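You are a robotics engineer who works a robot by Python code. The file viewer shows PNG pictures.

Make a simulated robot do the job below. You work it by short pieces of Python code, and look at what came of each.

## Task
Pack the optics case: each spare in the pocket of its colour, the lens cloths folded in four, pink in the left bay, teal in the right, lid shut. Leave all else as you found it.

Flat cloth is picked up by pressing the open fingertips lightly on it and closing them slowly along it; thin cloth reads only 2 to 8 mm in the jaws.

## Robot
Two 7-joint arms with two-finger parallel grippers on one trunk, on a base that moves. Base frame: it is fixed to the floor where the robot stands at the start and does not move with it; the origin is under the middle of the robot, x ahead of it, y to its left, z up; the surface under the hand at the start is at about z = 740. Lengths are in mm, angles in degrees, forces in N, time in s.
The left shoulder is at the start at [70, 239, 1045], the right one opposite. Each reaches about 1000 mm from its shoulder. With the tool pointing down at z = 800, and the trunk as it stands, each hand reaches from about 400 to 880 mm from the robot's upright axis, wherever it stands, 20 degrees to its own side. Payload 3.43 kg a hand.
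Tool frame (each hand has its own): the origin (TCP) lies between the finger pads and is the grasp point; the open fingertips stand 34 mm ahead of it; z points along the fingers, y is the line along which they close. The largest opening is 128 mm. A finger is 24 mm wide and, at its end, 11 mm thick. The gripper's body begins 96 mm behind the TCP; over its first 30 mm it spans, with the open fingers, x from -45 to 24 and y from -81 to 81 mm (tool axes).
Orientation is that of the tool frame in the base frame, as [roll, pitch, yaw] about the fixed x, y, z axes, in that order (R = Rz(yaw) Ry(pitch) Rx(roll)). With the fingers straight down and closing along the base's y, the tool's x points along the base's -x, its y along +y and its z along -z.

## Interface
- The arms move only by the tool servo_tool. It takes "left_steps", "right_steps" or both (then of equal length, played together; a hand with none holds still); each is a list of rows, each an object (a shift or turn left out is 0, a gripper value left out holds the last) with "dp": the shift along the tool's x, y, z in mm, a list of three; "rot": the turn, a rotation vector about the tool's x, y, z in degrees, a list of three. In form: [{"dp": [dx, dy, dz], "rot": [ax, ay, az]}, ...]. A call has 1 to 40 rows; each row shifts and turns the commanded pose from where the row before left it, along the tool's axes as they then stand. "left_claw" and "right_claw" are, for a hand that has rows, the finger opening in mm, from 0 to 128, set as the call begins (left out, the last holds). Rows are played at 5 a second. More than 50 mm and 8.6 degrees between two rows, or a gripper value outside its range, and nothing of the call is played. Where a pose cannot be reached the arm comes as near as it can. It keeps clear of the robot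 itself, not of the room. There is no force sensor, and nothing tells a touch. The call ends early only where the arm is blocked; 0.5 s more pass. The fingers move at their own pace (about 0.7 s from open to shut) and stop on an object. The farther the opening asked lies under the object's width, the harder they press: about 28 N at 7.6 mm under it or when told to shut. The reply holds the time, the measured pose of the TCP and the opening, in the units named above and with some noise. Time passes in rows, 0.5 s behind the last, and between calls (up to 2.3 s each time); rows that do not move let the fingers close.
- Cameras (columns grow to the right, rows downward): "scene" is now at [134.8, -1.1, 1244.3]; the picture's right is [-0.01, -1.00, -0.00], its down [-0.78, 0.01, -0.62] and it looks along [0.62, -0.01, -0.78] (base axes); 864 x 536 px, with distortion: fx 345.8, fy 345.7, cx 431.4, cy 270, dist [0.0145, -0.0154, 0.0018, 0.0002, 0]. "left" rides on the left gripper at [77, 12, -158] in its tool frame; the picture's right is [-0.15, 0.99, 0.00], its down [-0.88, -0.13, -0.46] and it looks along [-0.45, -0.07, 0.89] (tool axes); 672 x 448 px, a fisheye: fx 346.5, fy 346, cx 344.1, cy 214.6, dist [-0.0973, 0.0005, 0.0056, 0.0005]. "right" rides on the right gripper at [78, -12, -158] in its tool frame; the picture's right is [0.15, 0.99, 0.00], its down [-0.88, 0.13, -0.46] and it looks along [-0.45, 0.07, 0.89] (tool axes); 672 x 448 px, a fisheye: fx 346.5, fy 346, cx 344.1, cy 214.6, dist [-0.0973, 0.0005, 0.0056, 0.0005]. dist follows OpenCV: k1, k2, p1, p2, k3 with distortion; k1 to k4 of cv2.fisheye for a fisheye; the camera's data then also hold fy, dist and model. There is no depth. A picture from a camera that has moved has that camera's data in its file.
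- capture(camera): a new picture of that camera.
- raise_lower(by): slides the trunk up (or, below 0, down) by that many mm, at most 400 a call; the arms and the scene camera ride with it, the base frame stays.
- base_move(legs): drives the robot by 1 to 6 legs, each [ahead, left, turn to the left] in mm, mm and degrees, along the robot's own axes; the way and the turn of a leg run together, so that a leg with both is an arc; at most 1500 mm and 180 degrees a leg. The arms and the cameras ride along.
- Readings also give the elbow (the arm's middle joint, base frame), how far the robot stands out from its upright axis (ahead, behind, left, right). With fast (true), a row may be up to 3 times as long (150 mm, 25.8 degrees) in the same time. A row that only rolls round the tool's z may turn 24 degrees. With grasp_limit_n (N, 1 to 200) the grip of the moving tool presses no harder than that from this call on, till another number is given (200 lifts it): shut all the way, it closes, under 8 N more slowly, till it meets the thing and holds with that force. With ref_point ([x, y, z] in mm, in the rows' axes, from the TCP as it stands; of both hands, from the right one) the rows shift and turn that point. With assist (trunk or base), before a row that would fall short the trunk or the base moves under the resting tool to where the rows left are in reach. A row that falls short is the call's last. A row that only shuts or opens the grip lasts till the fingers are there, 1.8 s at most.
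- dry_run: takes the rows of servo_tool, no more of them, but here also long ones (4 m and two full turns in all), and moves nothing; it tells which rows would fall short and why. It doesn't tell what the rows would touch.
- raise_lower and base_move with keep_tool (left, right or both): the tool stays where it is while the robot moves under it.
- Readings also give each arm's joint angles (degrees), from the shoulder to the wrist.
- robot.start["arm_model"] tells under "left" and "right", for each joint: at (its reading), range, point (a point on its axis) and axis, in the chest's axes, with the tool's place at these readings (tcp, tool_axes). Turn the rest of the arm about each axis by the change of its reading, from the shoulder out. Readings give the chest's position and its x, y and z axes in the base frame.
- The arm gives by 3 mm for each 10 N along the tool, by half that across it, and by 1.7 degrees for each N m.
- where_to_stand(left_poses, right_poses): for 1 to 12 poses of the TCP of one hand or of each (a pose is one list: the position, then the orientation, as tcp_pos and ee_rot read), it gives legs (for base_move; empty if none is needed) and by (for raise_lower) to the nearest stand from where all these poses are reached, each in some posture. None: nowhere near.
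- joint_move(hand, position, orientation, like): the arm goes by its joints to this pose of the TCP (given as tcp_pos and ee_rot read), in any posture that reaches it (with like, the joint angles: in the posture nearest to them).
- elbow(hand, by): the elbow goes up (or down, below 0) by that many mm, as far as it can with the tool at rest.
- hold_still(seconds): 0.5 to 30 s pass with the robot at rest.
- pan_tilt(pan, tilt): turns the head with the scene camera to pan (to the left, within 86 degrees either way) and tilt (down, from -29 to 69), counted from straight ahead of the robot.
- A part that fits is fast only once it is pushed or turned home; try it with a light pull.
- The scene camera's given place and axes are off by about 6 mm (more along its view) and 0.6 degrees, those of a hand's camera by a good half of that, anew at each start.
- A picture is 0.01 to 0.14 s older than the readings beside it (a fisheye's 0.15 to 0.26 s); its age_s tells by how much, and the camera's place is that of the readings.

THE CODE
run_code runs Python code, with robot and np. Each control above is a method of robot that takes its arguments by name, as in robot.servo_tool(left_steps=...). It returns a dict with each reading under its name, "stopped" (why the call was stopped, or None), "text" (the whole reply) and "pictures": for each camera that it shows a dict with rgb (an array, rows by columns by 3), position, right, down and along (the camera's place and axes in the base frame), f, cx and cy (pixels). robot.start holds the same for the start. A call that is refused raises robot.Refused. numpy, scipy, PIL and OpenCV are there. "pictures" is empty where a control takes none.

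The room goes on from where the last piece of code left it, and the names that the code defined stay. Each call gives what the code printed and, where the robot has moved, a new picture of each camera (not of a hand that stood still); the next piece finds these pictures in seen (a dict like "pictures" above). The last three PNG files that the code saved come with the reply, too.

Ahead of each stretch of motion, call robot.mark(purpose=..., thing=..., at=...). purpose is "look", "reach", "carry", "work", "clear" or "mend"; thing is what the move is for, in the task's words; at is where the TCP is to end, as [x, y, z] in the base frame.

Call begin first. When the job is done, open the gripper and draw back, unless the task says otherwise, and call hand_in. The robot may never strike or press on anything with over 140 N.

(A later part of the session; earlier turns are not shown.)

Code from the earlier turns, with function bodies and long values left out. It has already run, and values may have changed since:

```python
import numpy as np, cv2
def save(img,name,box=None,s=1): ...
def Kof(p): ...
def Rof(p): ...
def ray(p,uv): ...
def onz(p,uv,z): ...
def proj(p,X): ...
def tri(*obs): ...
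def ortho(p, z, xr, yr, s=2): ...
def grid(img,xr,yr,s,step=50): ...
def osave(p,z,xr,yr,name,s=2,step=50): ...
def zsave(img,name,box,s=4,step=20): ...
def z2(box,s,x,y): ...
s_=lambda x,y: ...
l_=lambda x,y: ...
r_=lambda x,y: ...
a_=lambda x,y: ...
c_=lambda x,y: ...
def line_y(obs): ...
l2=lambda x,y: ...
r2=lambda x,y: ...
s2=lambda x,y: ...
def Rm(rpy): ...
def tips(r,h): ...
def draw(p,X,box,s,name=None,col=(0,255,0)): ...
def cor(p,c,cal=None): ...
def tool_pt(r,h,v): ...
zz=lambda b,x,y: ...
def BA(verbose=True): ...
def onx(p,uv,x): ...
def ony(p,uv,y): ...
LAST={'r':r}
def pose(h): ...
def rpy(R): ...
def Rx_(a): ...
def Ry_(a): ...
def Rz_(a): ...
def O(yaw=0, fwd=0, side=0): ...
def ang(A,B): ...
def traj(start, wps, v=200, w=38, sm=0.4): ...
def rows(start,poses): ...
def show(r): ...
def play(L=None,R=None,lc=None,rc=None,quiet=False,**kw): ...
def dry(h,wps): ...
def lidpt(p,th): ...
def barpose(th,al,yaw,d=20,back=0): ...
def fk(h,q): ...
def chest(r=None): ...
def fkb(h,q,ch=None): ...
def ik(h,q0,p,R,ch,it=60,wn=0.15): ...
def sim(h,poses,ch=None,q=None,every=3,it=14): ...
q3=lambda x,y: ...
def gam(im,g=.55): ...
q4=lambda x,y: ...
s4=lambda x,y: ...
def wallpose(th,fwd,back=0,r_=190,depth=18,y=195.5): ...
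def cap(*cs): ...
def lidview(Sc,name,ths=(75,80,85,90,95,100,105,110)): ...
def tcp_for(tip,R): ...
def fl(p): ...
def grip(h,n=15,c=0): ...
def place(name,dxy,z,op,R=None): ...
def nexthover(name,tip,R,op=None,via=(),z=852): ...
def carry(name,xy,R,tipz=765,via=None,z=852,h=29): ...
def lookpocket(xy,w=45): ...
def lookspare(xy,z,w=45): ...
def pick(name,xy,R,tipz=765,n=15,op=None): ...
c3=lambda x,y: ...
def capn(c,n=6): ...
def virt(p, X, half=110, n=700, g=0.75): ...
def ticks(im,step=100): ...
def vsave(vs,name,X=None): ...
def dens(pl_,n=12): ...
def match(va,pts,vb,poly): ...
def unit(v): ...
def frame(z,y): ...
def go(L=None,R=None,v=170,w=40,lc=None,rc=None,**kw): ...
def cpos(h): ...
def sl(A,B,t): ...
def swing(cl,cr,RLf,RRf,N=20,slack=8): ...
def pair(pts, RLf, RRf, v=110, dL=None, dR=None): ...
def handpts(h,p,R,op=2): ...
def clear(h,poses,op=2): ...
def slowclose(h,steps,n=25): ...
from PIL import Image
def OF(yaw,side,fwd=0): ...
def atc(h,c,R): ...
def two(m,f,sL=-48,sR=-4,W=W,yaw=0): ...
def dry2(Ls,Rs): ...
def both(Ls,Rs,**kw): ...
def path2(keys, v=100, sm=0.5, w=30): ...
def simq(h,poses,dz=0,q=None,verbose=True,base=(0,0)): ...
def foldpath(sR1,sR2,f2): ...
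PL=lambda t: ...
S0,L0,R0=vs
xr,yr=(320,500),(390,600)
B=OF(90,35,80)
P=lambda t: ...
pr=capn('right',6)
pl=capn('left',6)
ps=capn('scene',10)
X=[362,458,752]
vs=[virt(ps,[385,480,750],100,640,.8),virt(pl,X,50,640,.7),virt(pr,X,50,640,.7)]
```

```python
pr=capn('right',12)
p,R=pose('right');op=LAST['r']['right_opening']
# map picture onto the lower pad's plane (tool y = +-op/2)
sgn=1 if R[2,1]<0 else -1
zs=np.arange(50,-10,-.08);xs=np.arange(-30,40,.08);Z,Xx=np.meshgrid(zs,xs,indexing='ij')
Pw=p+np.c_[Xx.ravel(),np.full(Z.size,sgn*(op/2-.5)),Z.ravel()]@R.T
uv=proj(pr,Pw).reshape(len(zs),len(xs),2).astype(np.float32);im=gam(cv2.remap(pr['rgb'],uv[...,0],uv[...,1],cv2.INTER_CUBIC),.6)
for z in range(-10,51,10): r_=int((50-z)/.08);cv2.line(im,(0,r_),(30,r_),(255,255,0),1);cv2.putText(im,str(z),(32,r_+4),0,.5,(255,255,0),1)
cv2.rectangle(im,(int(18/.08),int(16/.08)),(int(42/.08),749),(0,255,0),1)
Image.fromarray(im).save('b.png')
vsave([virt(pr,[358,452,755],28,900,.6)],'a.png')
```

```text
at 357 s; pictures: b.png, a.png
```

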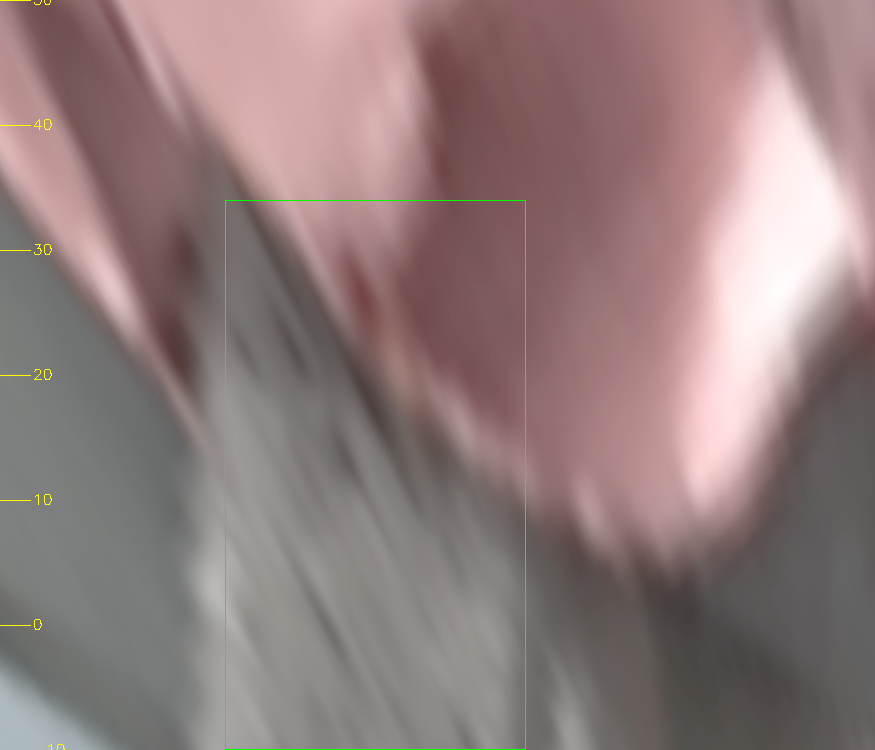

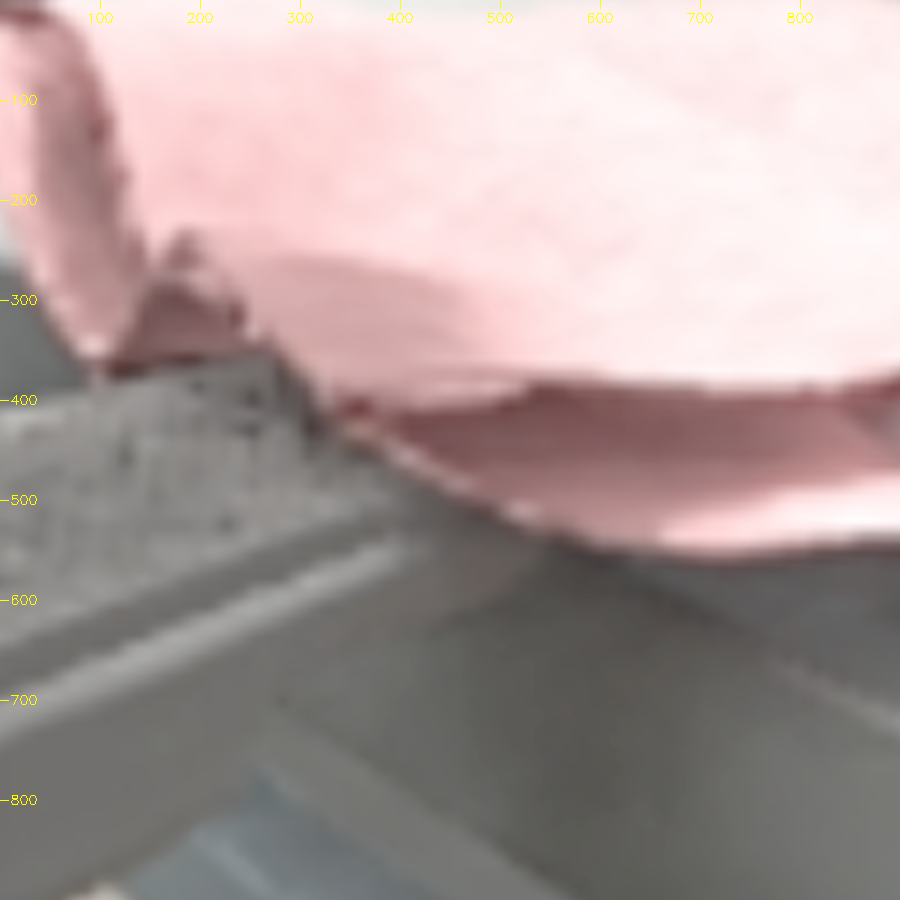

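```python
robot.mark(purpose='mend',thing='pink lens cloth',at=fl(P([371,466,781])[0]))
r=go(R=[P([360,453,775]),P([358,453,740]),P([358,497,742]),P([364,501,762])],v=50,quiet=True)
pr0=capn('right',4)
r=go(R=[P([366,501,778]),P([371,499,783]),P([371,467,782])],v=32)
pr=capn('right',8);ps=capn('scene',10)
X=[362,460,755]
vs=[virt(ps,[385,480,750],100,640,.8),virt(pr0,[360,485,745],50,640,.7),virt(pr,X,40,640,.6)];vsave(vs,'a.png')
def padmap(h,pc,name):
    p,R=pose(h);op=LAST['r'][h+'_opening'];sgn=1 if R[2,1]<0 else -1
    zs=np.arange(50,-10,-.08);xs=np.arange(-30,40,.08);Z,Xx=np.meshgrid(zs,xs,indexing='ij')
    Pw=p+np.c_[Xx.ravel(),np.full(Z.size,sgn*(op/2-.5)),Z.ravel()]@R.T
    uv=proj(pc,Pw).reshape(len(zs),len(xs),2).astype(np.float32);im=gam(cv2.remap(pc['rgb'],uv[...,0],uv[...,1],cv2.INTER_CUBIC),.6)
    for z in range(-10,51,10): r_=int((50-z)/.08);cv2.line(im,(0,r_),(30,r_),(255,255,0),1);cv2.putText(im,str(z),(32,r_+4),0,.5,(255,255,0),1)
    cv2.rectangle(im,(int(18/.08),int(16/.08)),(int(42/.08),749),(0,255,0),1);Image.fromarray(im).save(name)
padmap('right',pr,'b.png')
```

```text
left [339.0, 551.7, 772.1] [99.1, 4.6, 62.4] open 3.1 q [-30.2, 56.1, -25.7, 100.7, 40.8, 32.4, -90.0] elb [-77.5, 765.8, 1054.5]
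right [345.6, 448.4, 786.6] [-98.4, 5.8, -55.7] open 53.7 q [36.8, -6.0, -118.5, 85.9, -49.0, -77.3, 20.1] elb [264.3, 12.8, 939.0]
t 362.5 base [-45.5, 176.7, -0.1] chest [-45.1, 183.2, 1284.1] stopped None
at 362 s; pictures: scene, right, a.png, b.png
```

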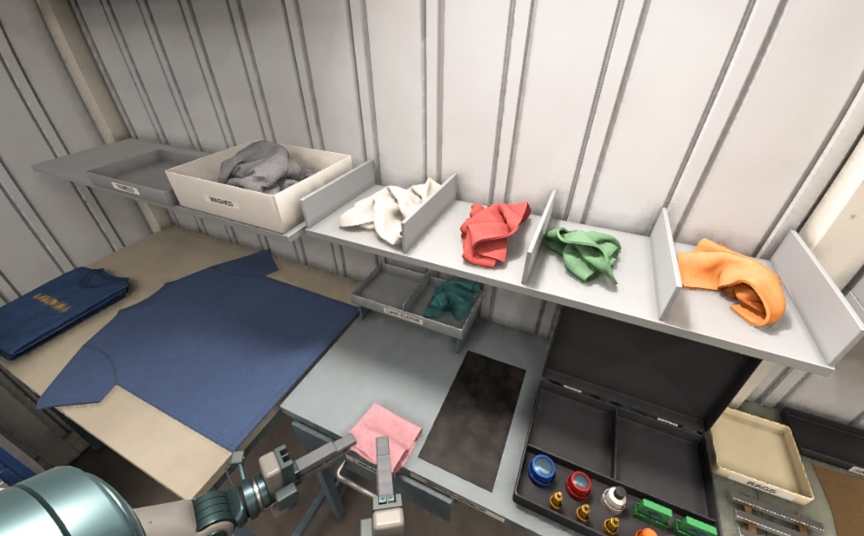

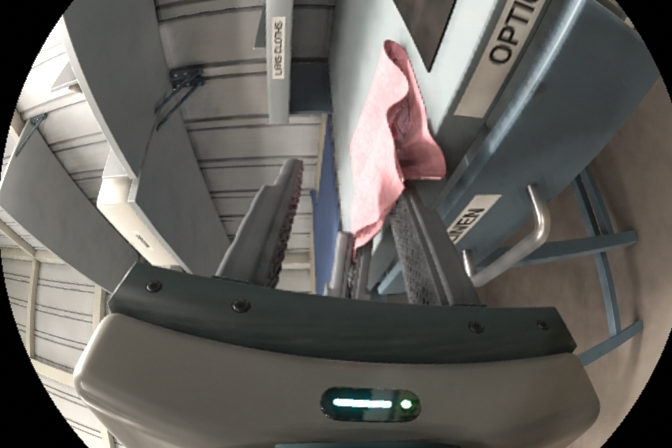

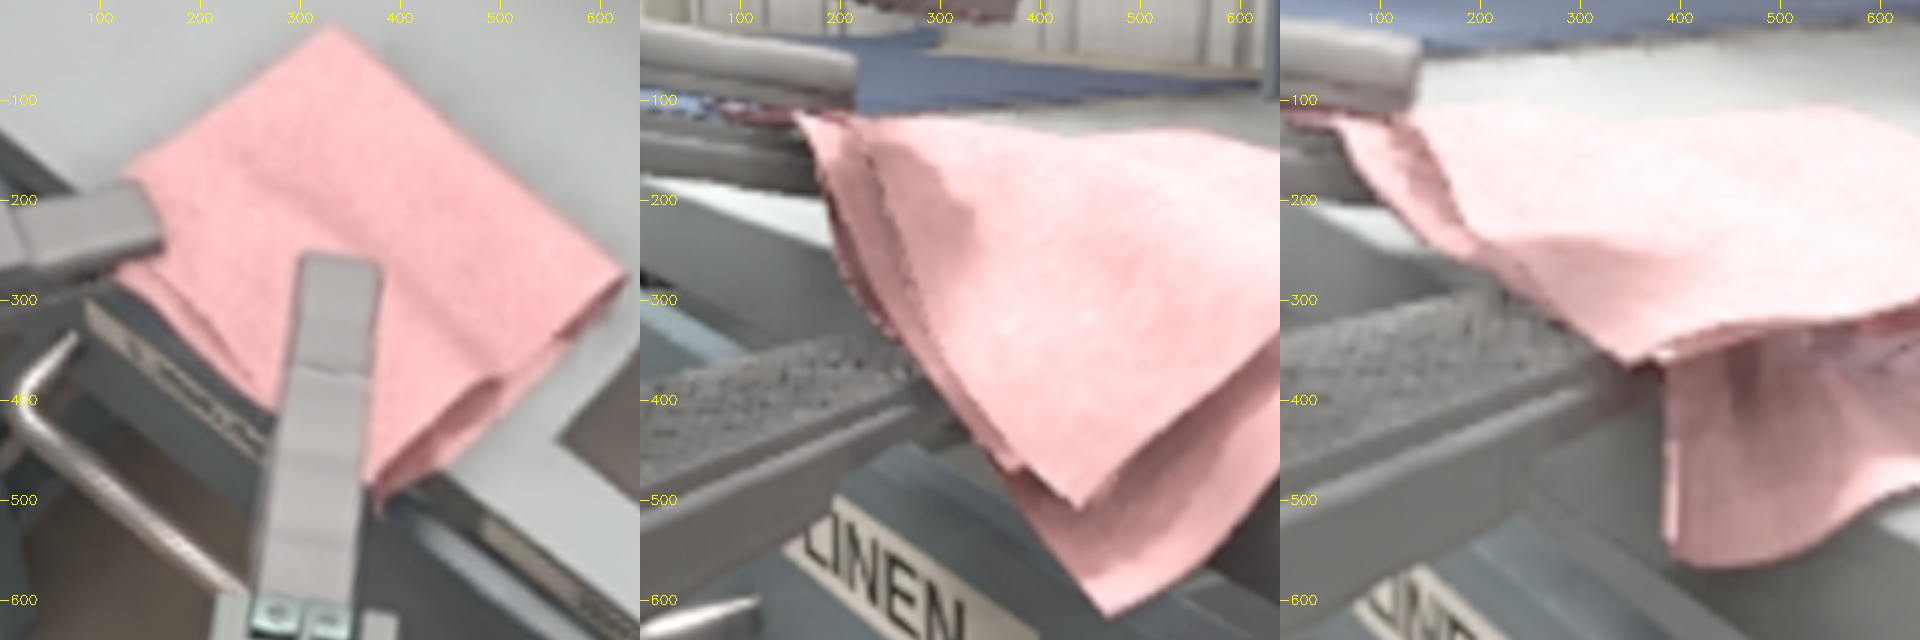

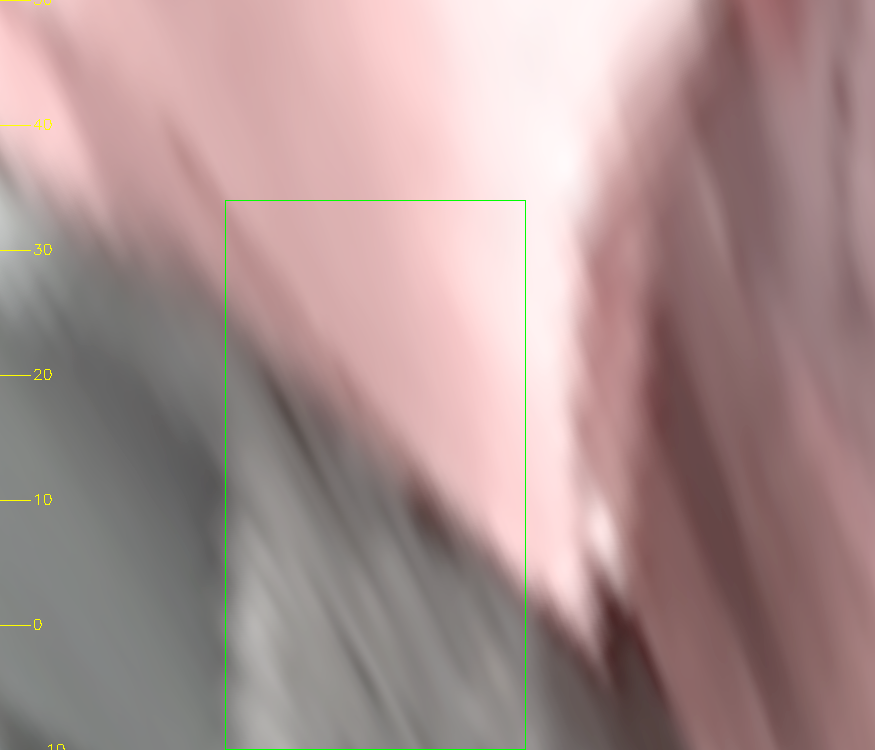

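```python
r=play(R=[P([372,467,776]),P([372,467,770])],rc=26,quiet=True)
r=play(R=[P([372,467,764])],rc=0,grasp_limit_n=25)
a,b=cpos('left'),cpos('right');print(a,b,np.linalg.norm(a-b));W=68
Ls,Rs=path2([([385,500,815],70,-28,35),([440,470,890],50,-28,33),([520,330,905],42,-28,30)],v=110,sm=.7)
clear('left',Ls,4);clear('right',Rs,4);print(len(Ls))
robot.mark(purpose='carry',thing='pink lens cloth',at=[603,175,892])
r=both(Ls,Rs)
ps=capn('scene',8);pr=capn('right',6);pl=capn('left',6)
X=[535,320,860]
vs=[virt(ps,X,100,640,.8),virt(pl,X,90,640,.7),virt(pr,X,90,640,.7)];vsave(vs,'a.png')
```

```text
left [338.9, 551.7, 772.1] [99.1, 4.7, 62.4] open 3.1 q [-30.0, 56.0, -25.9, 100.5, 40.7, 32.5, -90.0] elb [-76.5, 768.8, 1053.8]
right [343.2, 447.0, 769.9] [-98.2, 5.6, -55.5] open 3.4 q [36.1, -6.4, -119.8, 82.8, -50.2, -76.4, 22.7] elb [258.0, 15.6, 933.9]
t 364.1 base [-45.5, 176.7, -0.1] chest [-45.3, 183.3, 1285.1] stopped None
[368.4 535.8 766.7] [370.7 466.5 765.1] 69.36032865848442
left lowest {'tip': 756, 'step': 755, 'body': 724, 'cam': 781, 'wrist': 766} shelf gap 80
right lowest {'tip': 755, 'step': 752, 'body': 720, 'cam': 774, 'wrist': 760} shelf gap 80
18
left [498.9, 379.3, 927.5] [133.9, 20.2, 70.5] open 2.9 q [8.4, 37.2, -17.8, 129.4, 41.9, -68.3, -60.6] elb [105.4, 670.0, 944.4]
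right [501.4, 278.4, 925.2] [-133.9, 22.1, -69.1] open 3.5 q [60.2, 20.5, -91.9, 118.8, 15.1, -67.3, 4.9] elb [379.0, -180.2, 1082.0]
t 368.1 base [-45.5, 176.7, -0.1] chest [-43.5, 181.2, 1285.1] stopped None
at 368 s; pictures: scene, right, left, a.png
```

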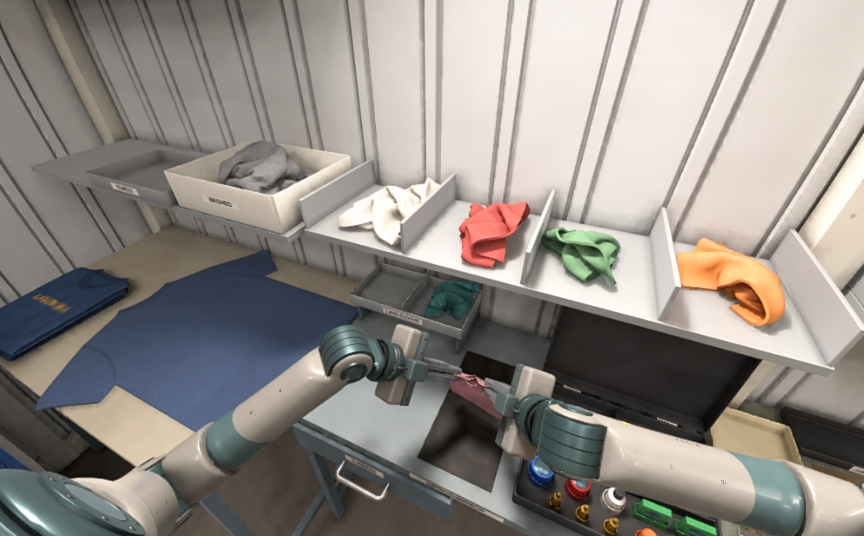

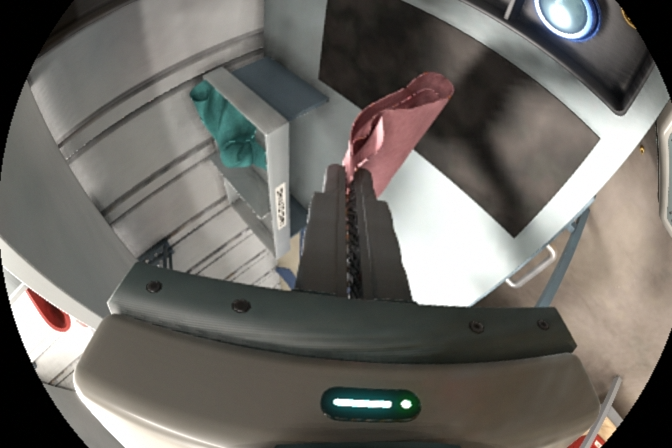

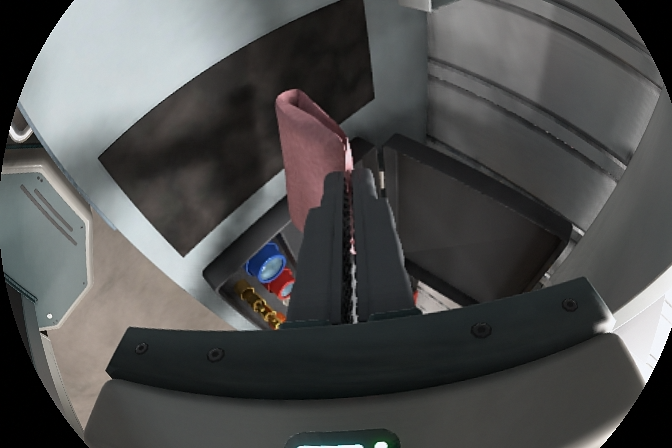

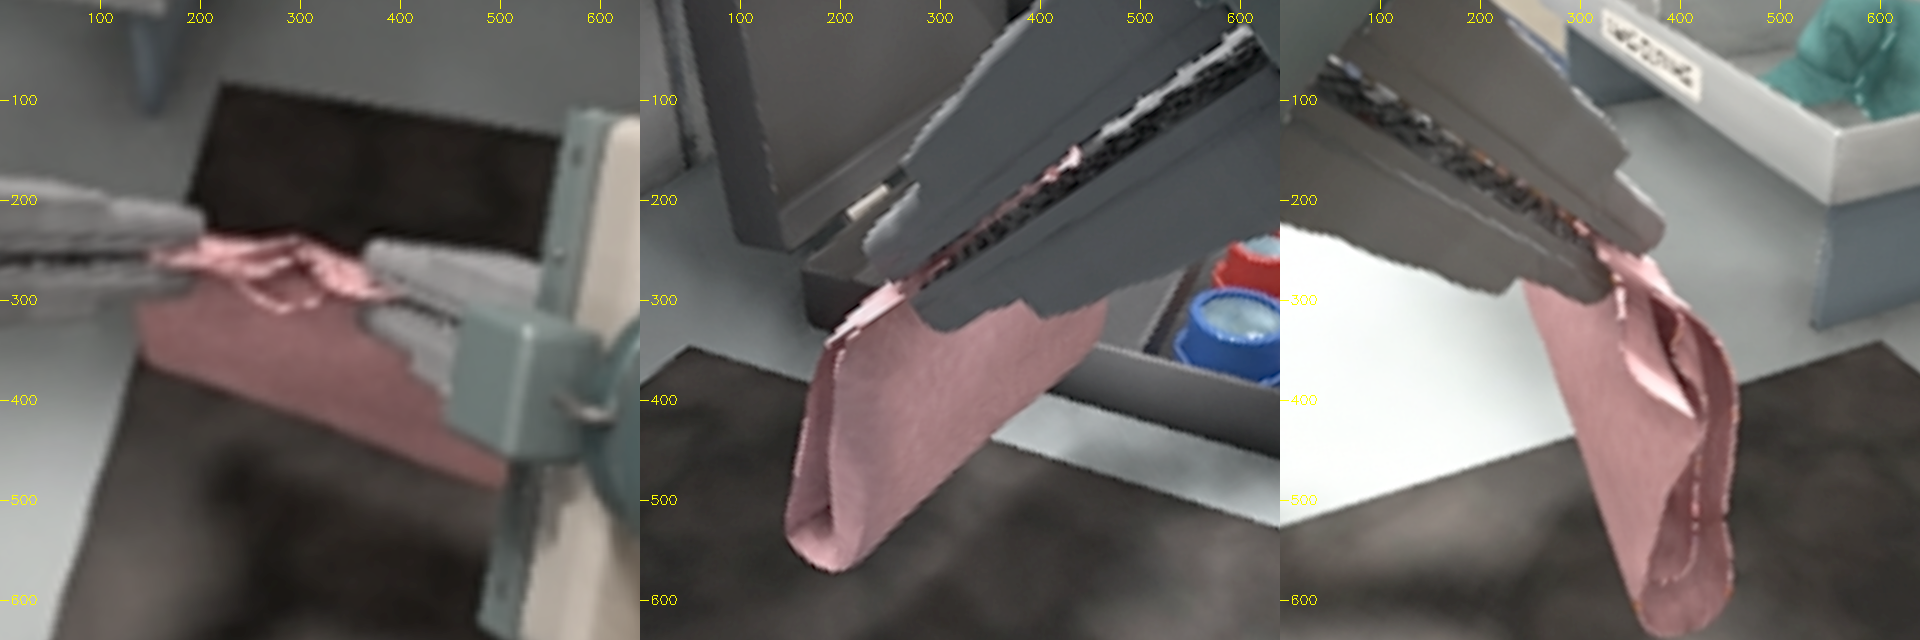

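```python
S0,L0,R0=vs
print('spine left',tri((S0,(143,362)),(L0,(190,568))), [ony(L0,(190,571),y) for y in(370,378)])
print('spine right',[ony(R0,(385,638),y) for y in(245,252,260)])
print('L1 corner',[ony(R0,(420,420),y) for y in(250,262)])
print(cpos('left'),cpos('right'))
print('scene bottom line',onz(S0,(143,362),810),onz(S0,(500,488),805))
```

```text
spine left (array([541.6, 380.6, 813.8]), [2.9, 2.9]) [array([552. , 370. , 799.7]), array([545.9, 378. , 811. ])]
spine right [array([516.6, 245. , 820.6]), array([520.9, 252. , 809.2]), array([525.9, 260. , 796.2])]
L1 corner [array([524.7, 250. , 882.2]), array([532.6, 262. , 869.7])]
[519.3 363.4 905.4] [521.1 295.4 903.4]
scene bottom line [540.6 381.3 810. ] [519.5 257.2 805. ]
at 368 s; pictures: none, as the robot has not moved
```

```python
Ls,Rs=path2([([615,150,900],41,-28,30),([640,124,880],40,-28,30,70),([640,124,842],40,-28,30,50),([612,124,830],39,-28,30,55),([582,124,805],36,-28,30,55),([563,124,777],33,-28,30,45),([560,124,768],32,-28,30,35)],v=120,sm=.5)
clear('left',Ls,4);clear('right',Rs,4);print(len(Ls))
def casegap(h,poses,op):
    # least height of the hand over the case's walls and spares
    best=(999,None)
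    for p,R in poses:
        pts=[]
        for z in np.arange(34,-96,-4.):
            t=11 if z>-6 else 20
            pts+=[[x,s*(op/2+u),z] for x in(-12,0,12) for s in(-1,1) for u in(0,t)]
        pts+=[[x,y,z] for x in(-30,0,26) for y in np.linspace(-70,70,8) for z in(-96,-125,-150)]
        Q=p+np.array(pts)@R.T;x,y,z=Q.T;top=np.full(len(Q),742.)
        inb=(x>403)&(x<686)&(y>-152)&(y<201)
        top[inb]=776;top[inb&(x>519)&(x<677)&(y>-141)&(y<190)]=745;top[inb&(x>510)&(abs(y-25)<6)]=768;top[inb&(x>415)&(x<507)&(y>-140)&(y<190)]=805
        top[x<370]=0
        i=np.argmin(z-top)
        if z[i]-top[i]<best[0]: best=(round(z[i]-top[i],1),Q[i].round().tolist())
    return best
print(casegap('left',Ls[-8:],16),casegap('right',Rs[-8:],16))
robot.mark(purpose='carry',thing='pink lens cloth',at=fl(Ls[-1][0]))
if min(casegap('left',Ls[-8:],16)[0],casegap('right',Rs[-8:],16)[0])>2:
    r=both(Ls,Rs)
ps=capn('scene',8);pr=capn('right',6);pl=capn('left',6)
X=[600,110,760]
vs=[virt(ps,X,110,640,.7),virt(pl,X,100,640,.7),virt(pr,X,100,640,.7)];vsave(vs,'a.png')
```

```text
left lowest {'tip': 756, 'step': 784, 'body': 820, 'cam': 856, 'wrist': 922} shelf gap 32
right lowest {'tip': 756, 'step': 783, 'body': 817, 'cam': 851, 'wrist': 918} shelf gap 31
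30
(np.float64(-3.9), [506.0, 188.0, 801.0]) (np.float64(-4.8), [507.0, 58.0, 800.0])
at 368 s; pictures: a.png
```

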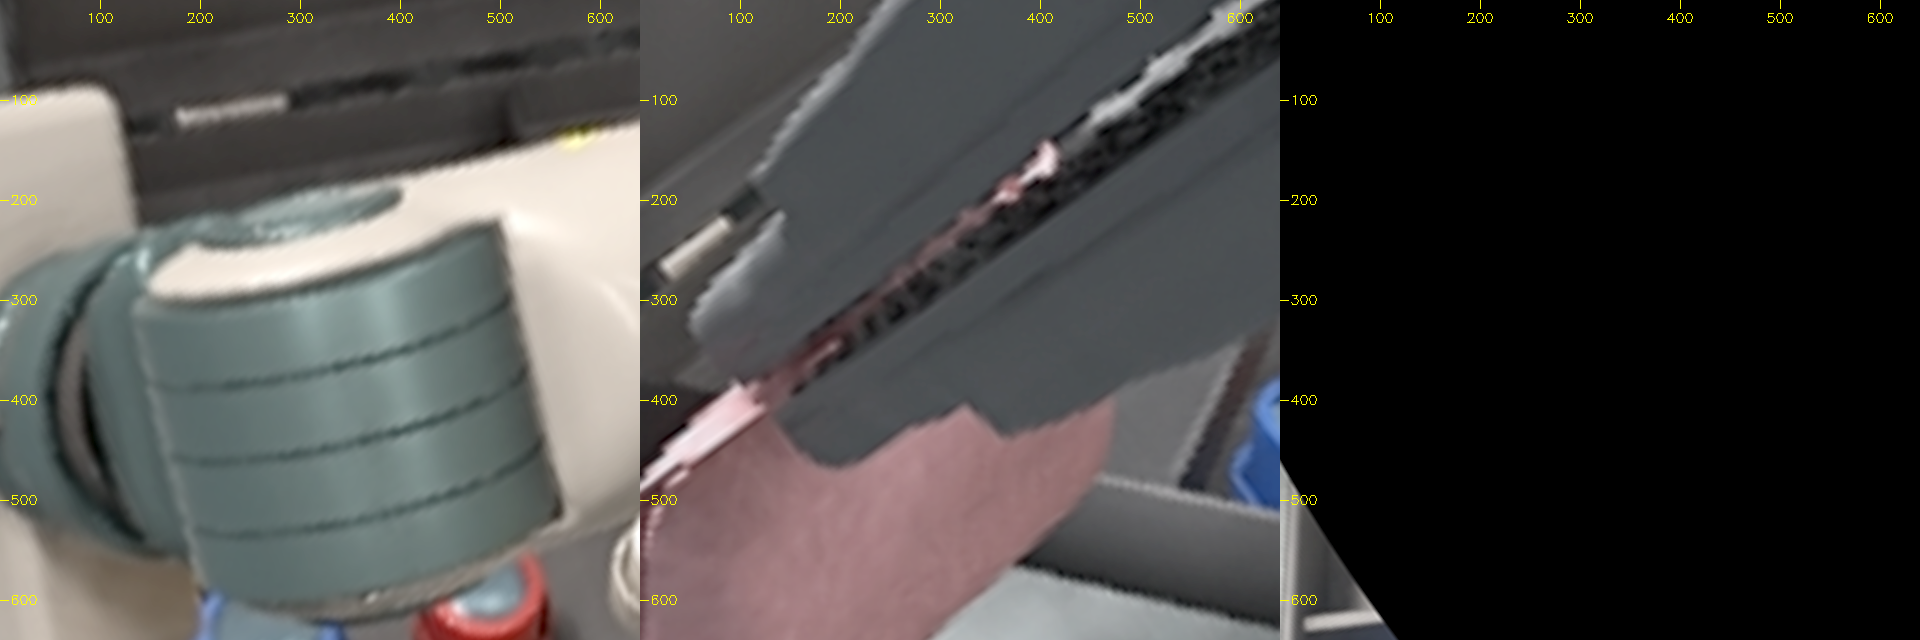

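```python
Ls,Rs=path2([([615,150,900],41,-28,30),([640,124,880],40,-28,30,70),([640,124,842],40,-28,30,50),([612,124,830],38,-28,30,55),([583,124,806],34,-28,30,55),([565,124,781],30,-28,30,45),([562,124,772],29,-28,30,35)],v=120,sm=.5)
g=casegap('left',Ls[-8:],16),casegap('right',Rs[-8:],16);print(g)
robot.mark(purpose='carry',thing='pink lens cloth',at=fl(Ls[-1][0]))
if min(g[0][0],g[1][0])>2:
    r=both(Ls,Rs)
ps=capn('scene',8);pr=capn('right',6);pl=capn('left',6)
X=[600,110,760]
vs=[virt(ps,X,110,640,.7),virt(pl,X,100,640,.7),virt(pr,X,100,640,.7)];vsave(vs,'a.png')
```

```text
((np.float64(10.9), [506.0, 179.0, 816.0]), (np.float64(8.8), [507.0, 40.0, 814.0]))
left [546.7, 174.9, 797.1] [148.1, 24.5, 75.6] open 2.9 q [19.2, 12.2, -36.5, 102.3, 27.0, -70.5, -56.6] elb [187.4, 491.9, 896.8]
right [548.7, 72.6, 798.1] [-147.3, 25.9, -74.2] open 3.5 q [61.3, 42.4, -100.3, 104.8, 34.6, -31.7, -10.7] elb [312.2, -325.4, 1119.9]
t 375.0 base [-45.5, 176.7, -0.1] chest [-42.8, 180.6, 1285.3] stopped None
at 375 s; pictures: scene, right, left, a.png
```

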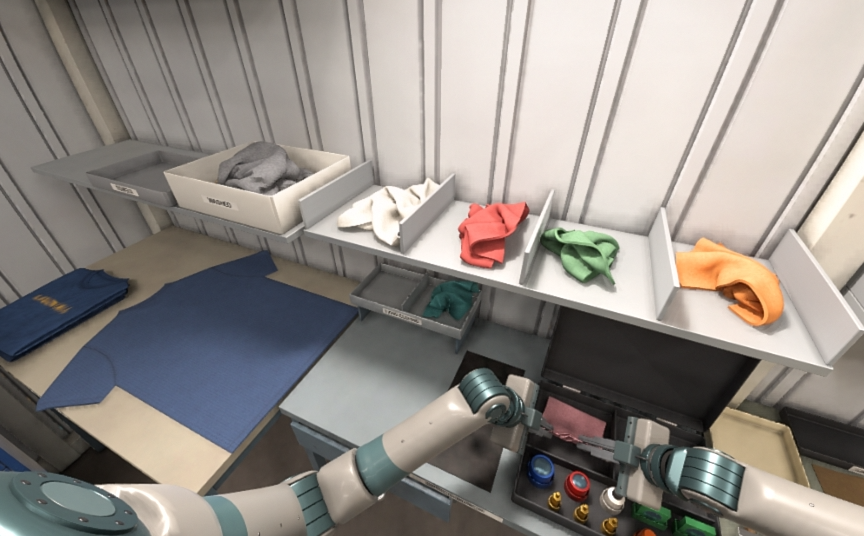

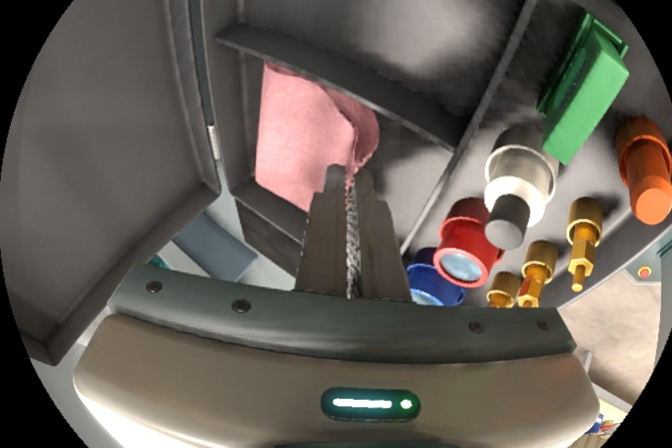

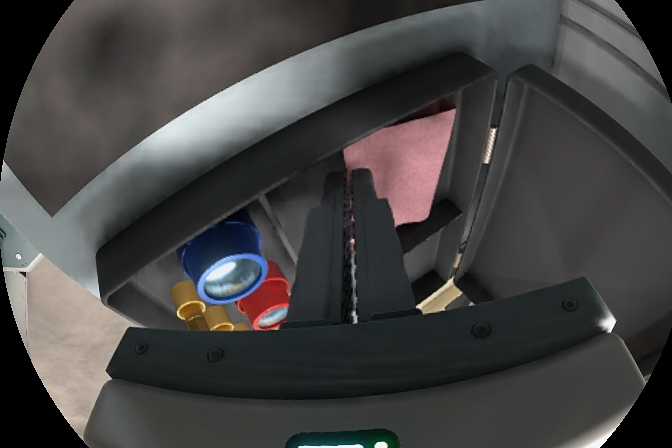

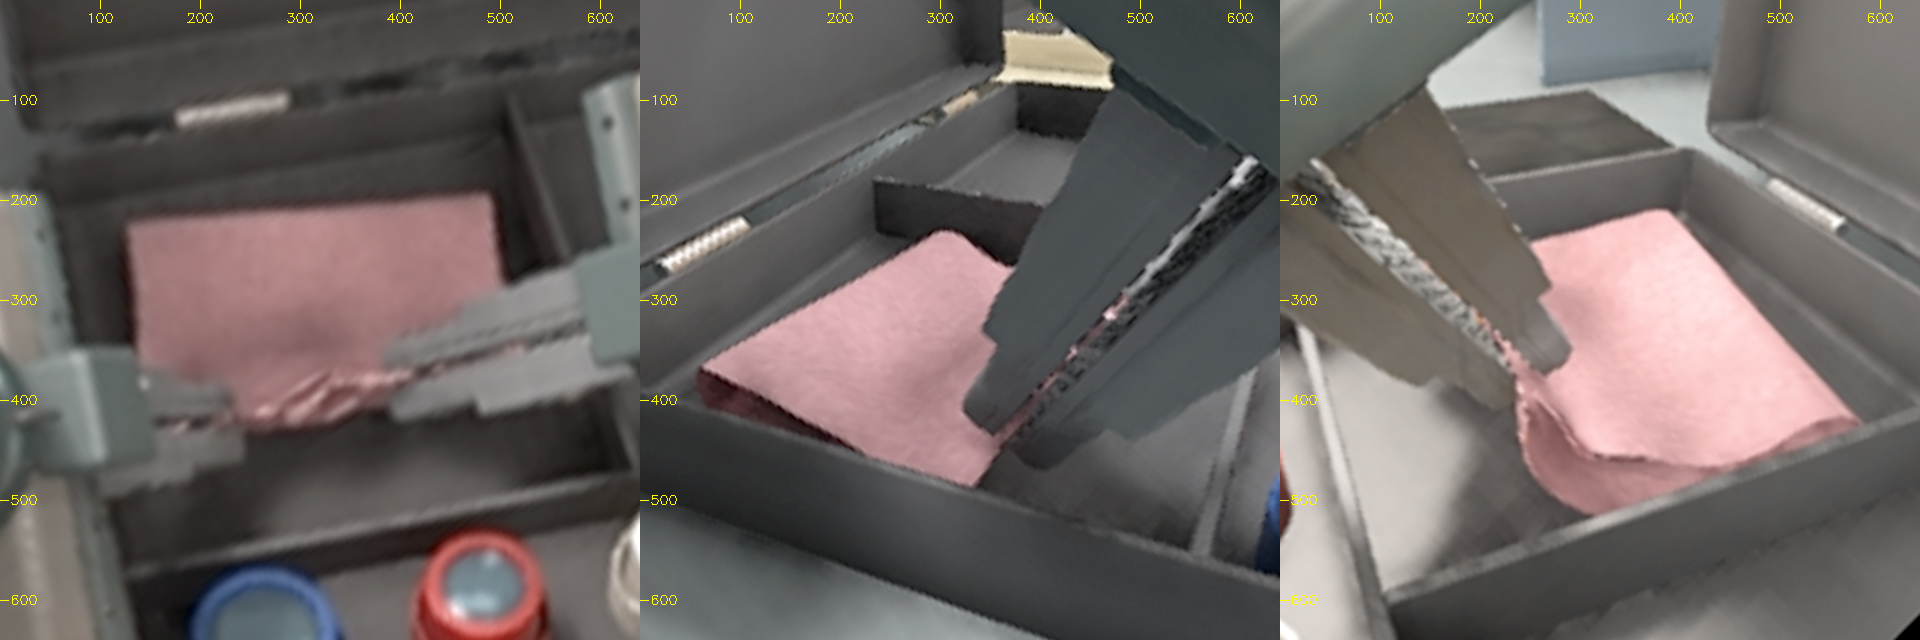

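```python
pL,RL=pose('left');pR,RR=pose('right')
wL=[(pL-22*RL[:,2]+[-6,0,0],RL,50),(pL+[-45,70,85],RL)];wR=[(pR-26*RR[:,2]+[-6,0,0],RR,55),(pR+[-45,-60,90],RR)]
L2=traj(pose('left'),wL,v=110);R2=traj(pose('right'),wR,v=110)
n=max(len(L2),len(R2));L2+= [L2[-1]]*(n-len(L2));R2+=[R2[-1]]*(n-len(R2))
print(casegap('left',L2,16),casegap('right',R2,16))
robot.mark(purpose='clear',thing='pink lens cloth',at=fl(L2[-1][0]))
r=both([(pL,RL)]*2+L2,[(pR,RR)]*2+R2,lc=16,rc=16)
ps=capn('scene',8);pr=capn('right',6);pl=capn('left',6)
X=[590,110,755]
vs=[virt(ps,X,110,640,.7),virt(pl,X,100,640,.7),virt(pr,X,100,640,.7)];vsave(vs,'a.png')
xr,yr=(490,720),(0,220)
o=[grid(ortho(p,752,xr,yr,2.8),xr,yr,2.8) for p in(ps,pl,pr)]
Image.fromarray(gam(np.hstack(o),.7)).save('b.png')
```

```text
(np.float64(0.0), [506.0, 188.0, 805.0]) (np.float64(3.7), [507.0, 70.0, 809.0])
left [502.4, 244.1, 881.4] [148.4, 24.0, 75.8] open 16.1 q [18.0, 20.0, -30.5, 121.0, 33.5, -84.2, -52.4] elb [174.5, 548.0, 907.1]
right [501.6, 12.7, 889.3] [-147.4, 26.1, -74.2] open 15.9 q [68.5, 55.8, -100.7, 121.5, 40.7, -36.1, -13.0] elb [268.2, -392.9, 1181.2]
t 378.7 base [-45.5, 176.7, -0.1] chest [-43.3, 180.5, 1285.2] stopped None
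at 379 s; pictures: scene, right, left, a.png, b.png
```

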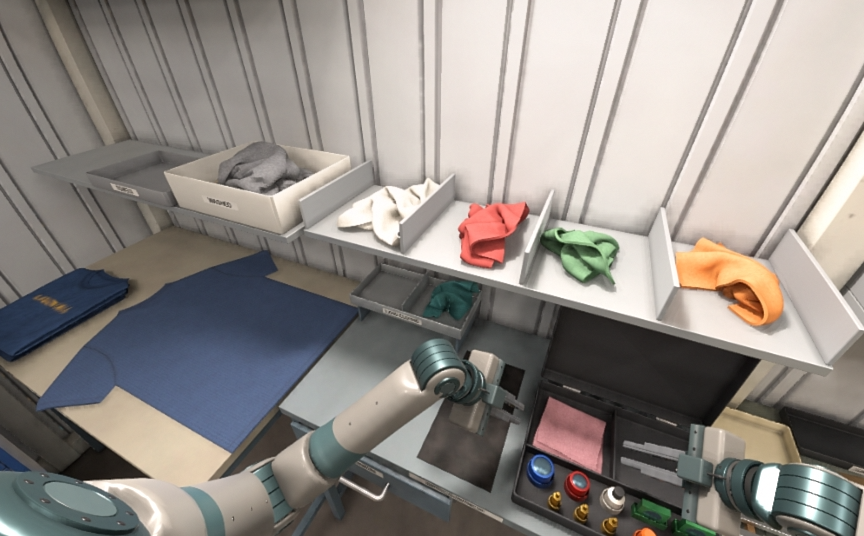

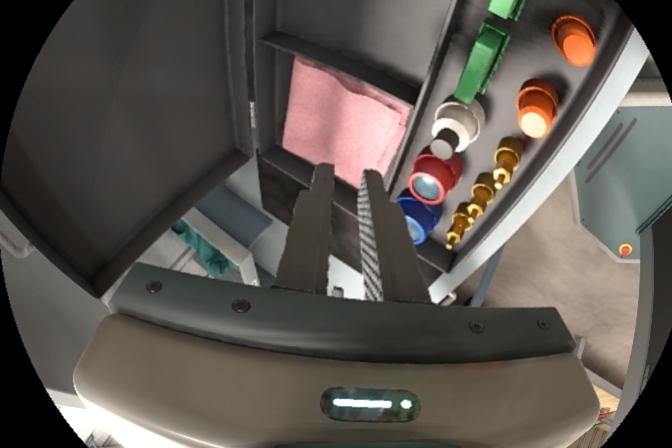

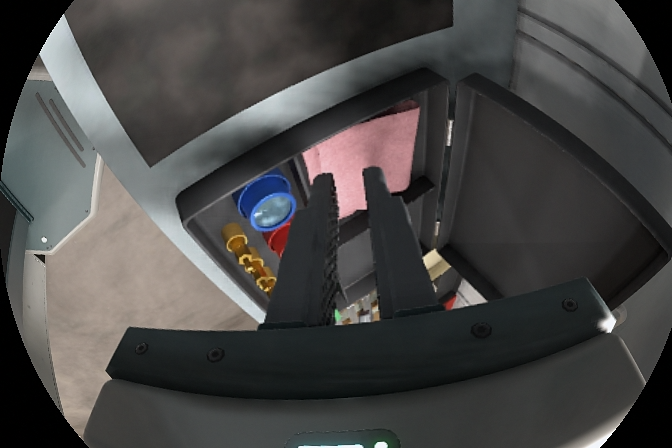

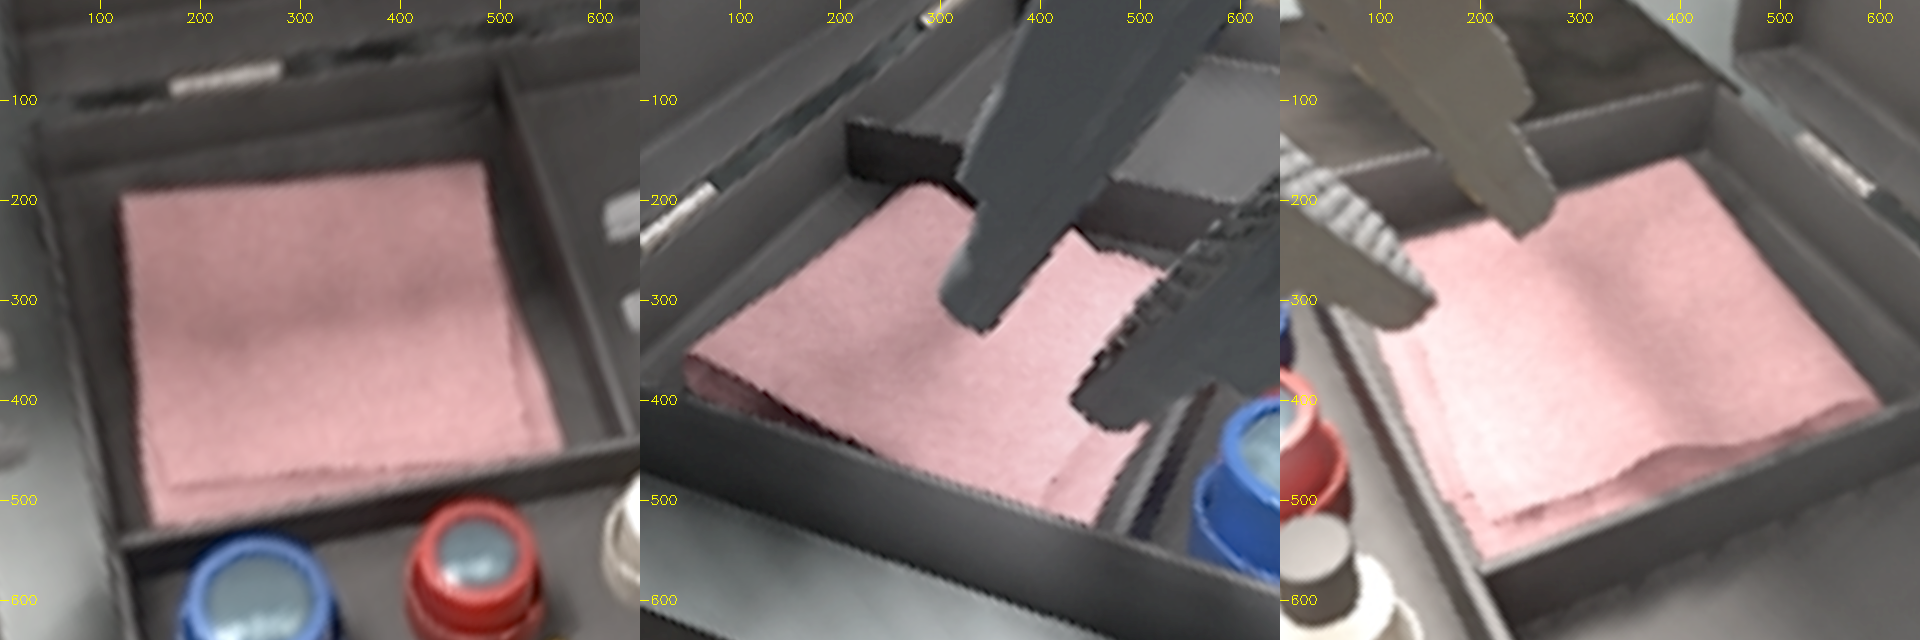

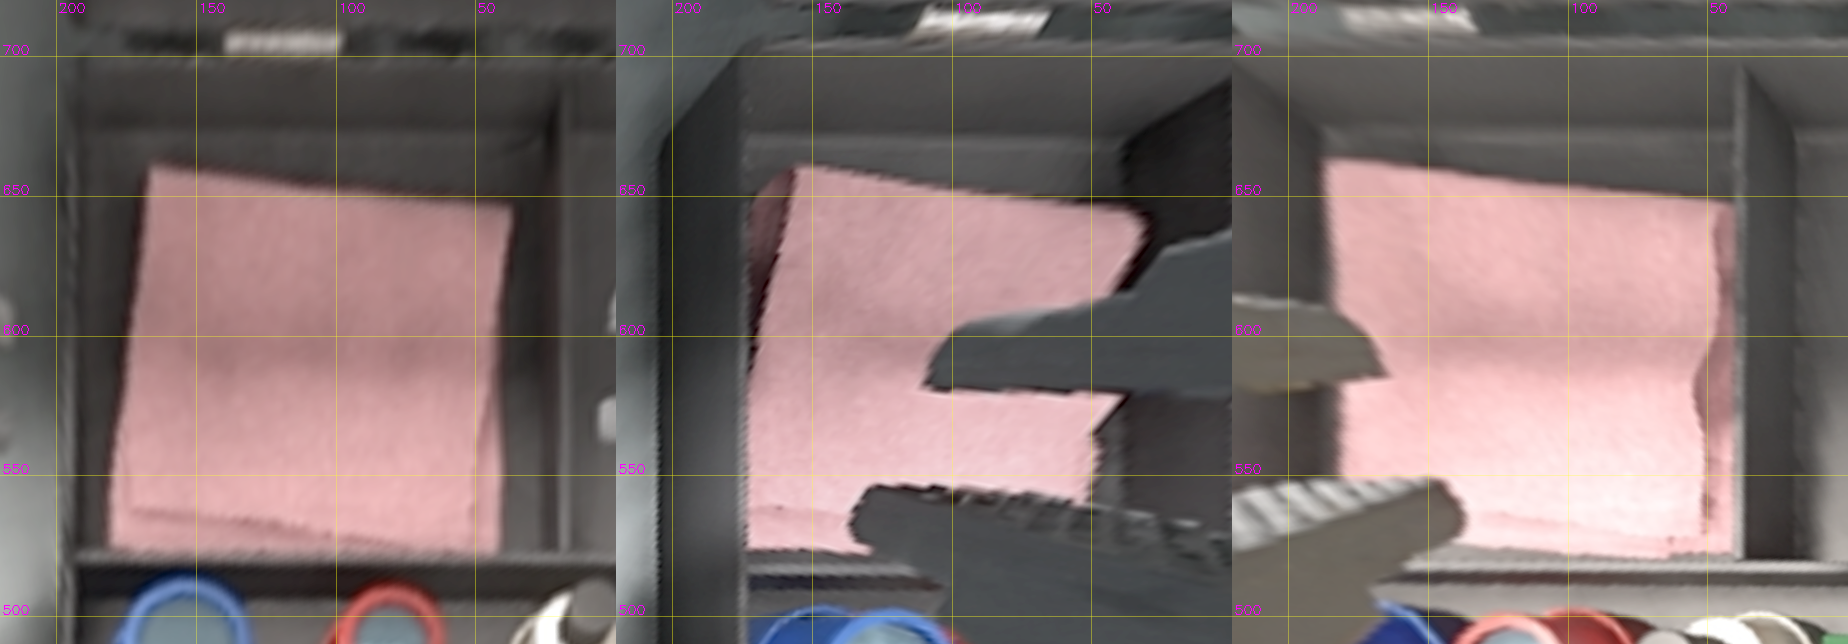

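```python
ps=capn('scene',16);pr=capn('right',10)
X=[760,490,845]
vsave([virt(ps,X,110,900,.6),virt(pr,X,110,900,.6)],'a.png',[[735,445,826]])
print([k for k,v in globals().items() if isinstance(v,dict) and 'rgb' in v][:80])
```

```text
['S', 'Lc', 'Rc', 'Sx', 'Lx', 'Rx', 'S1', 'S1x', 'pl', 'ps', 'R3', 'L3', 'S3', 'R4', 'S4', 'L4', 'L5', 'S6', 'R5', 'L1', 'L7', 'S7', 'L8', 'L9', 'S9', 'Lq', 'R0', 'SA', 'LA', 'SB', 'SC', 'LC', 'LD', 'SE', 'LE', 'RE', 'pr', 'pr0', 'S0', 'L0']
at 379 s; pictures: a.png
```

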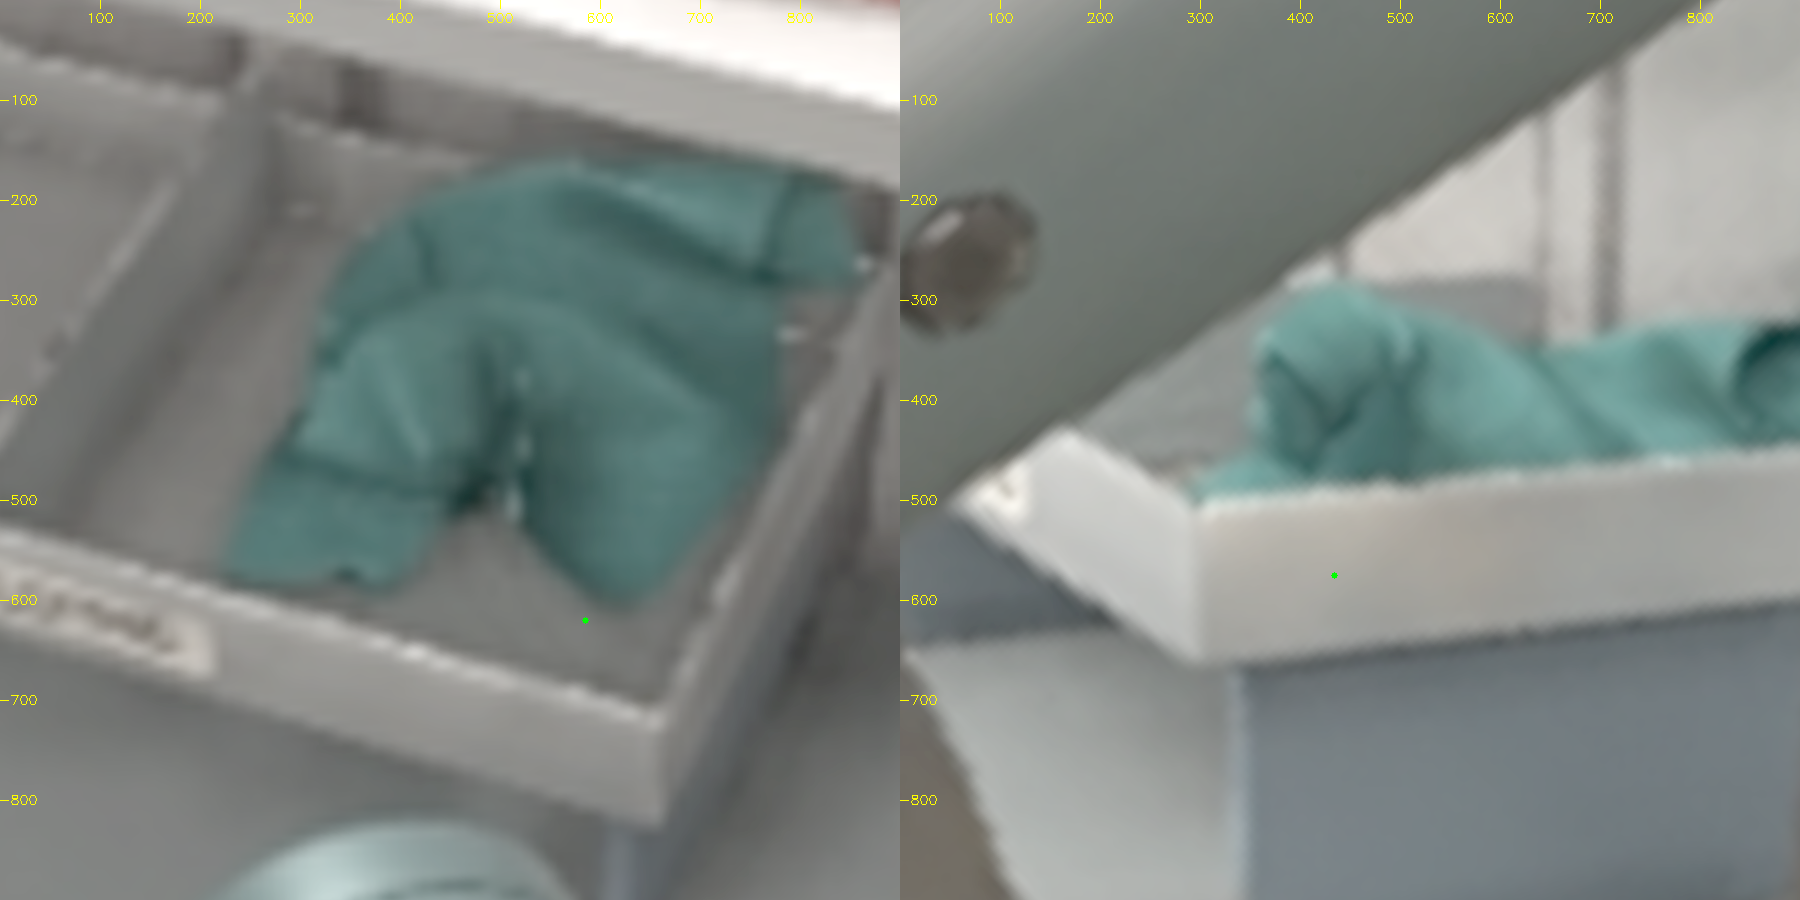

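```python
RT=O(0,50)
wL=[(tcp_for([560,360,910],sl(pose('left')[1],RT,.55)),sl(pose('left')[1],RT,.55)),(tcp_for([680,475,900],RT),RT)]
tr=traj(pose('left'),wL,v=160);clear('left',tr,30);simq('left',wL)
robot.mark(purpose='reach',thing='teal lens cloth',at=[715,450,850])
r=go(L=wL,v=160,lc=30)
pl=capn('left',10);ps=capn('scene',10)
X=[760,485,840]
vsave([virt(ps,X,100,900,.6),virt(pl,X,100,900,.6)],'a.png')
```

```text
left lowest {'tip': 840, 'step': 869, 'body': 915, 'cam': 938, 'wrist': 1017} shelf gap 46
l [536. 370. 932.] q [ 15.  32. -25. 128.  24. -75.  -2.] err 0 0 elb [145. 637. 936.] wr [ 372.  436. 1088.]
l [654. 475. 922.] q [ 22.  29. -20. 109.  14. -73.  28.] err 0 0 elb [194. 615. 943.] wr [ 473.  475. 1074.]
left [655.2, 473.4, 921.9] [-179.5, 49.9, 179.9] open 30.0 q [18.2, 4.6, 4.9, 110.3, 7.1, -78.9, -3.0] elb [187.9, 456.9, 890.8]
right [501.5, 12.5, 889.0] [-147.4, 26.1, -74.3] open 15.9 q [68.5, 55.9, -100.7, 121.6, 40.7, -36.2, -13.0] elb [269.5, -393.7, 1180.7]
t 382.0 base [-45.5, 176.7, -0.1] chest [-43.0, 178.9, 1284.7] stopped None
at 382 s; pictures: scene, left, a.png
```

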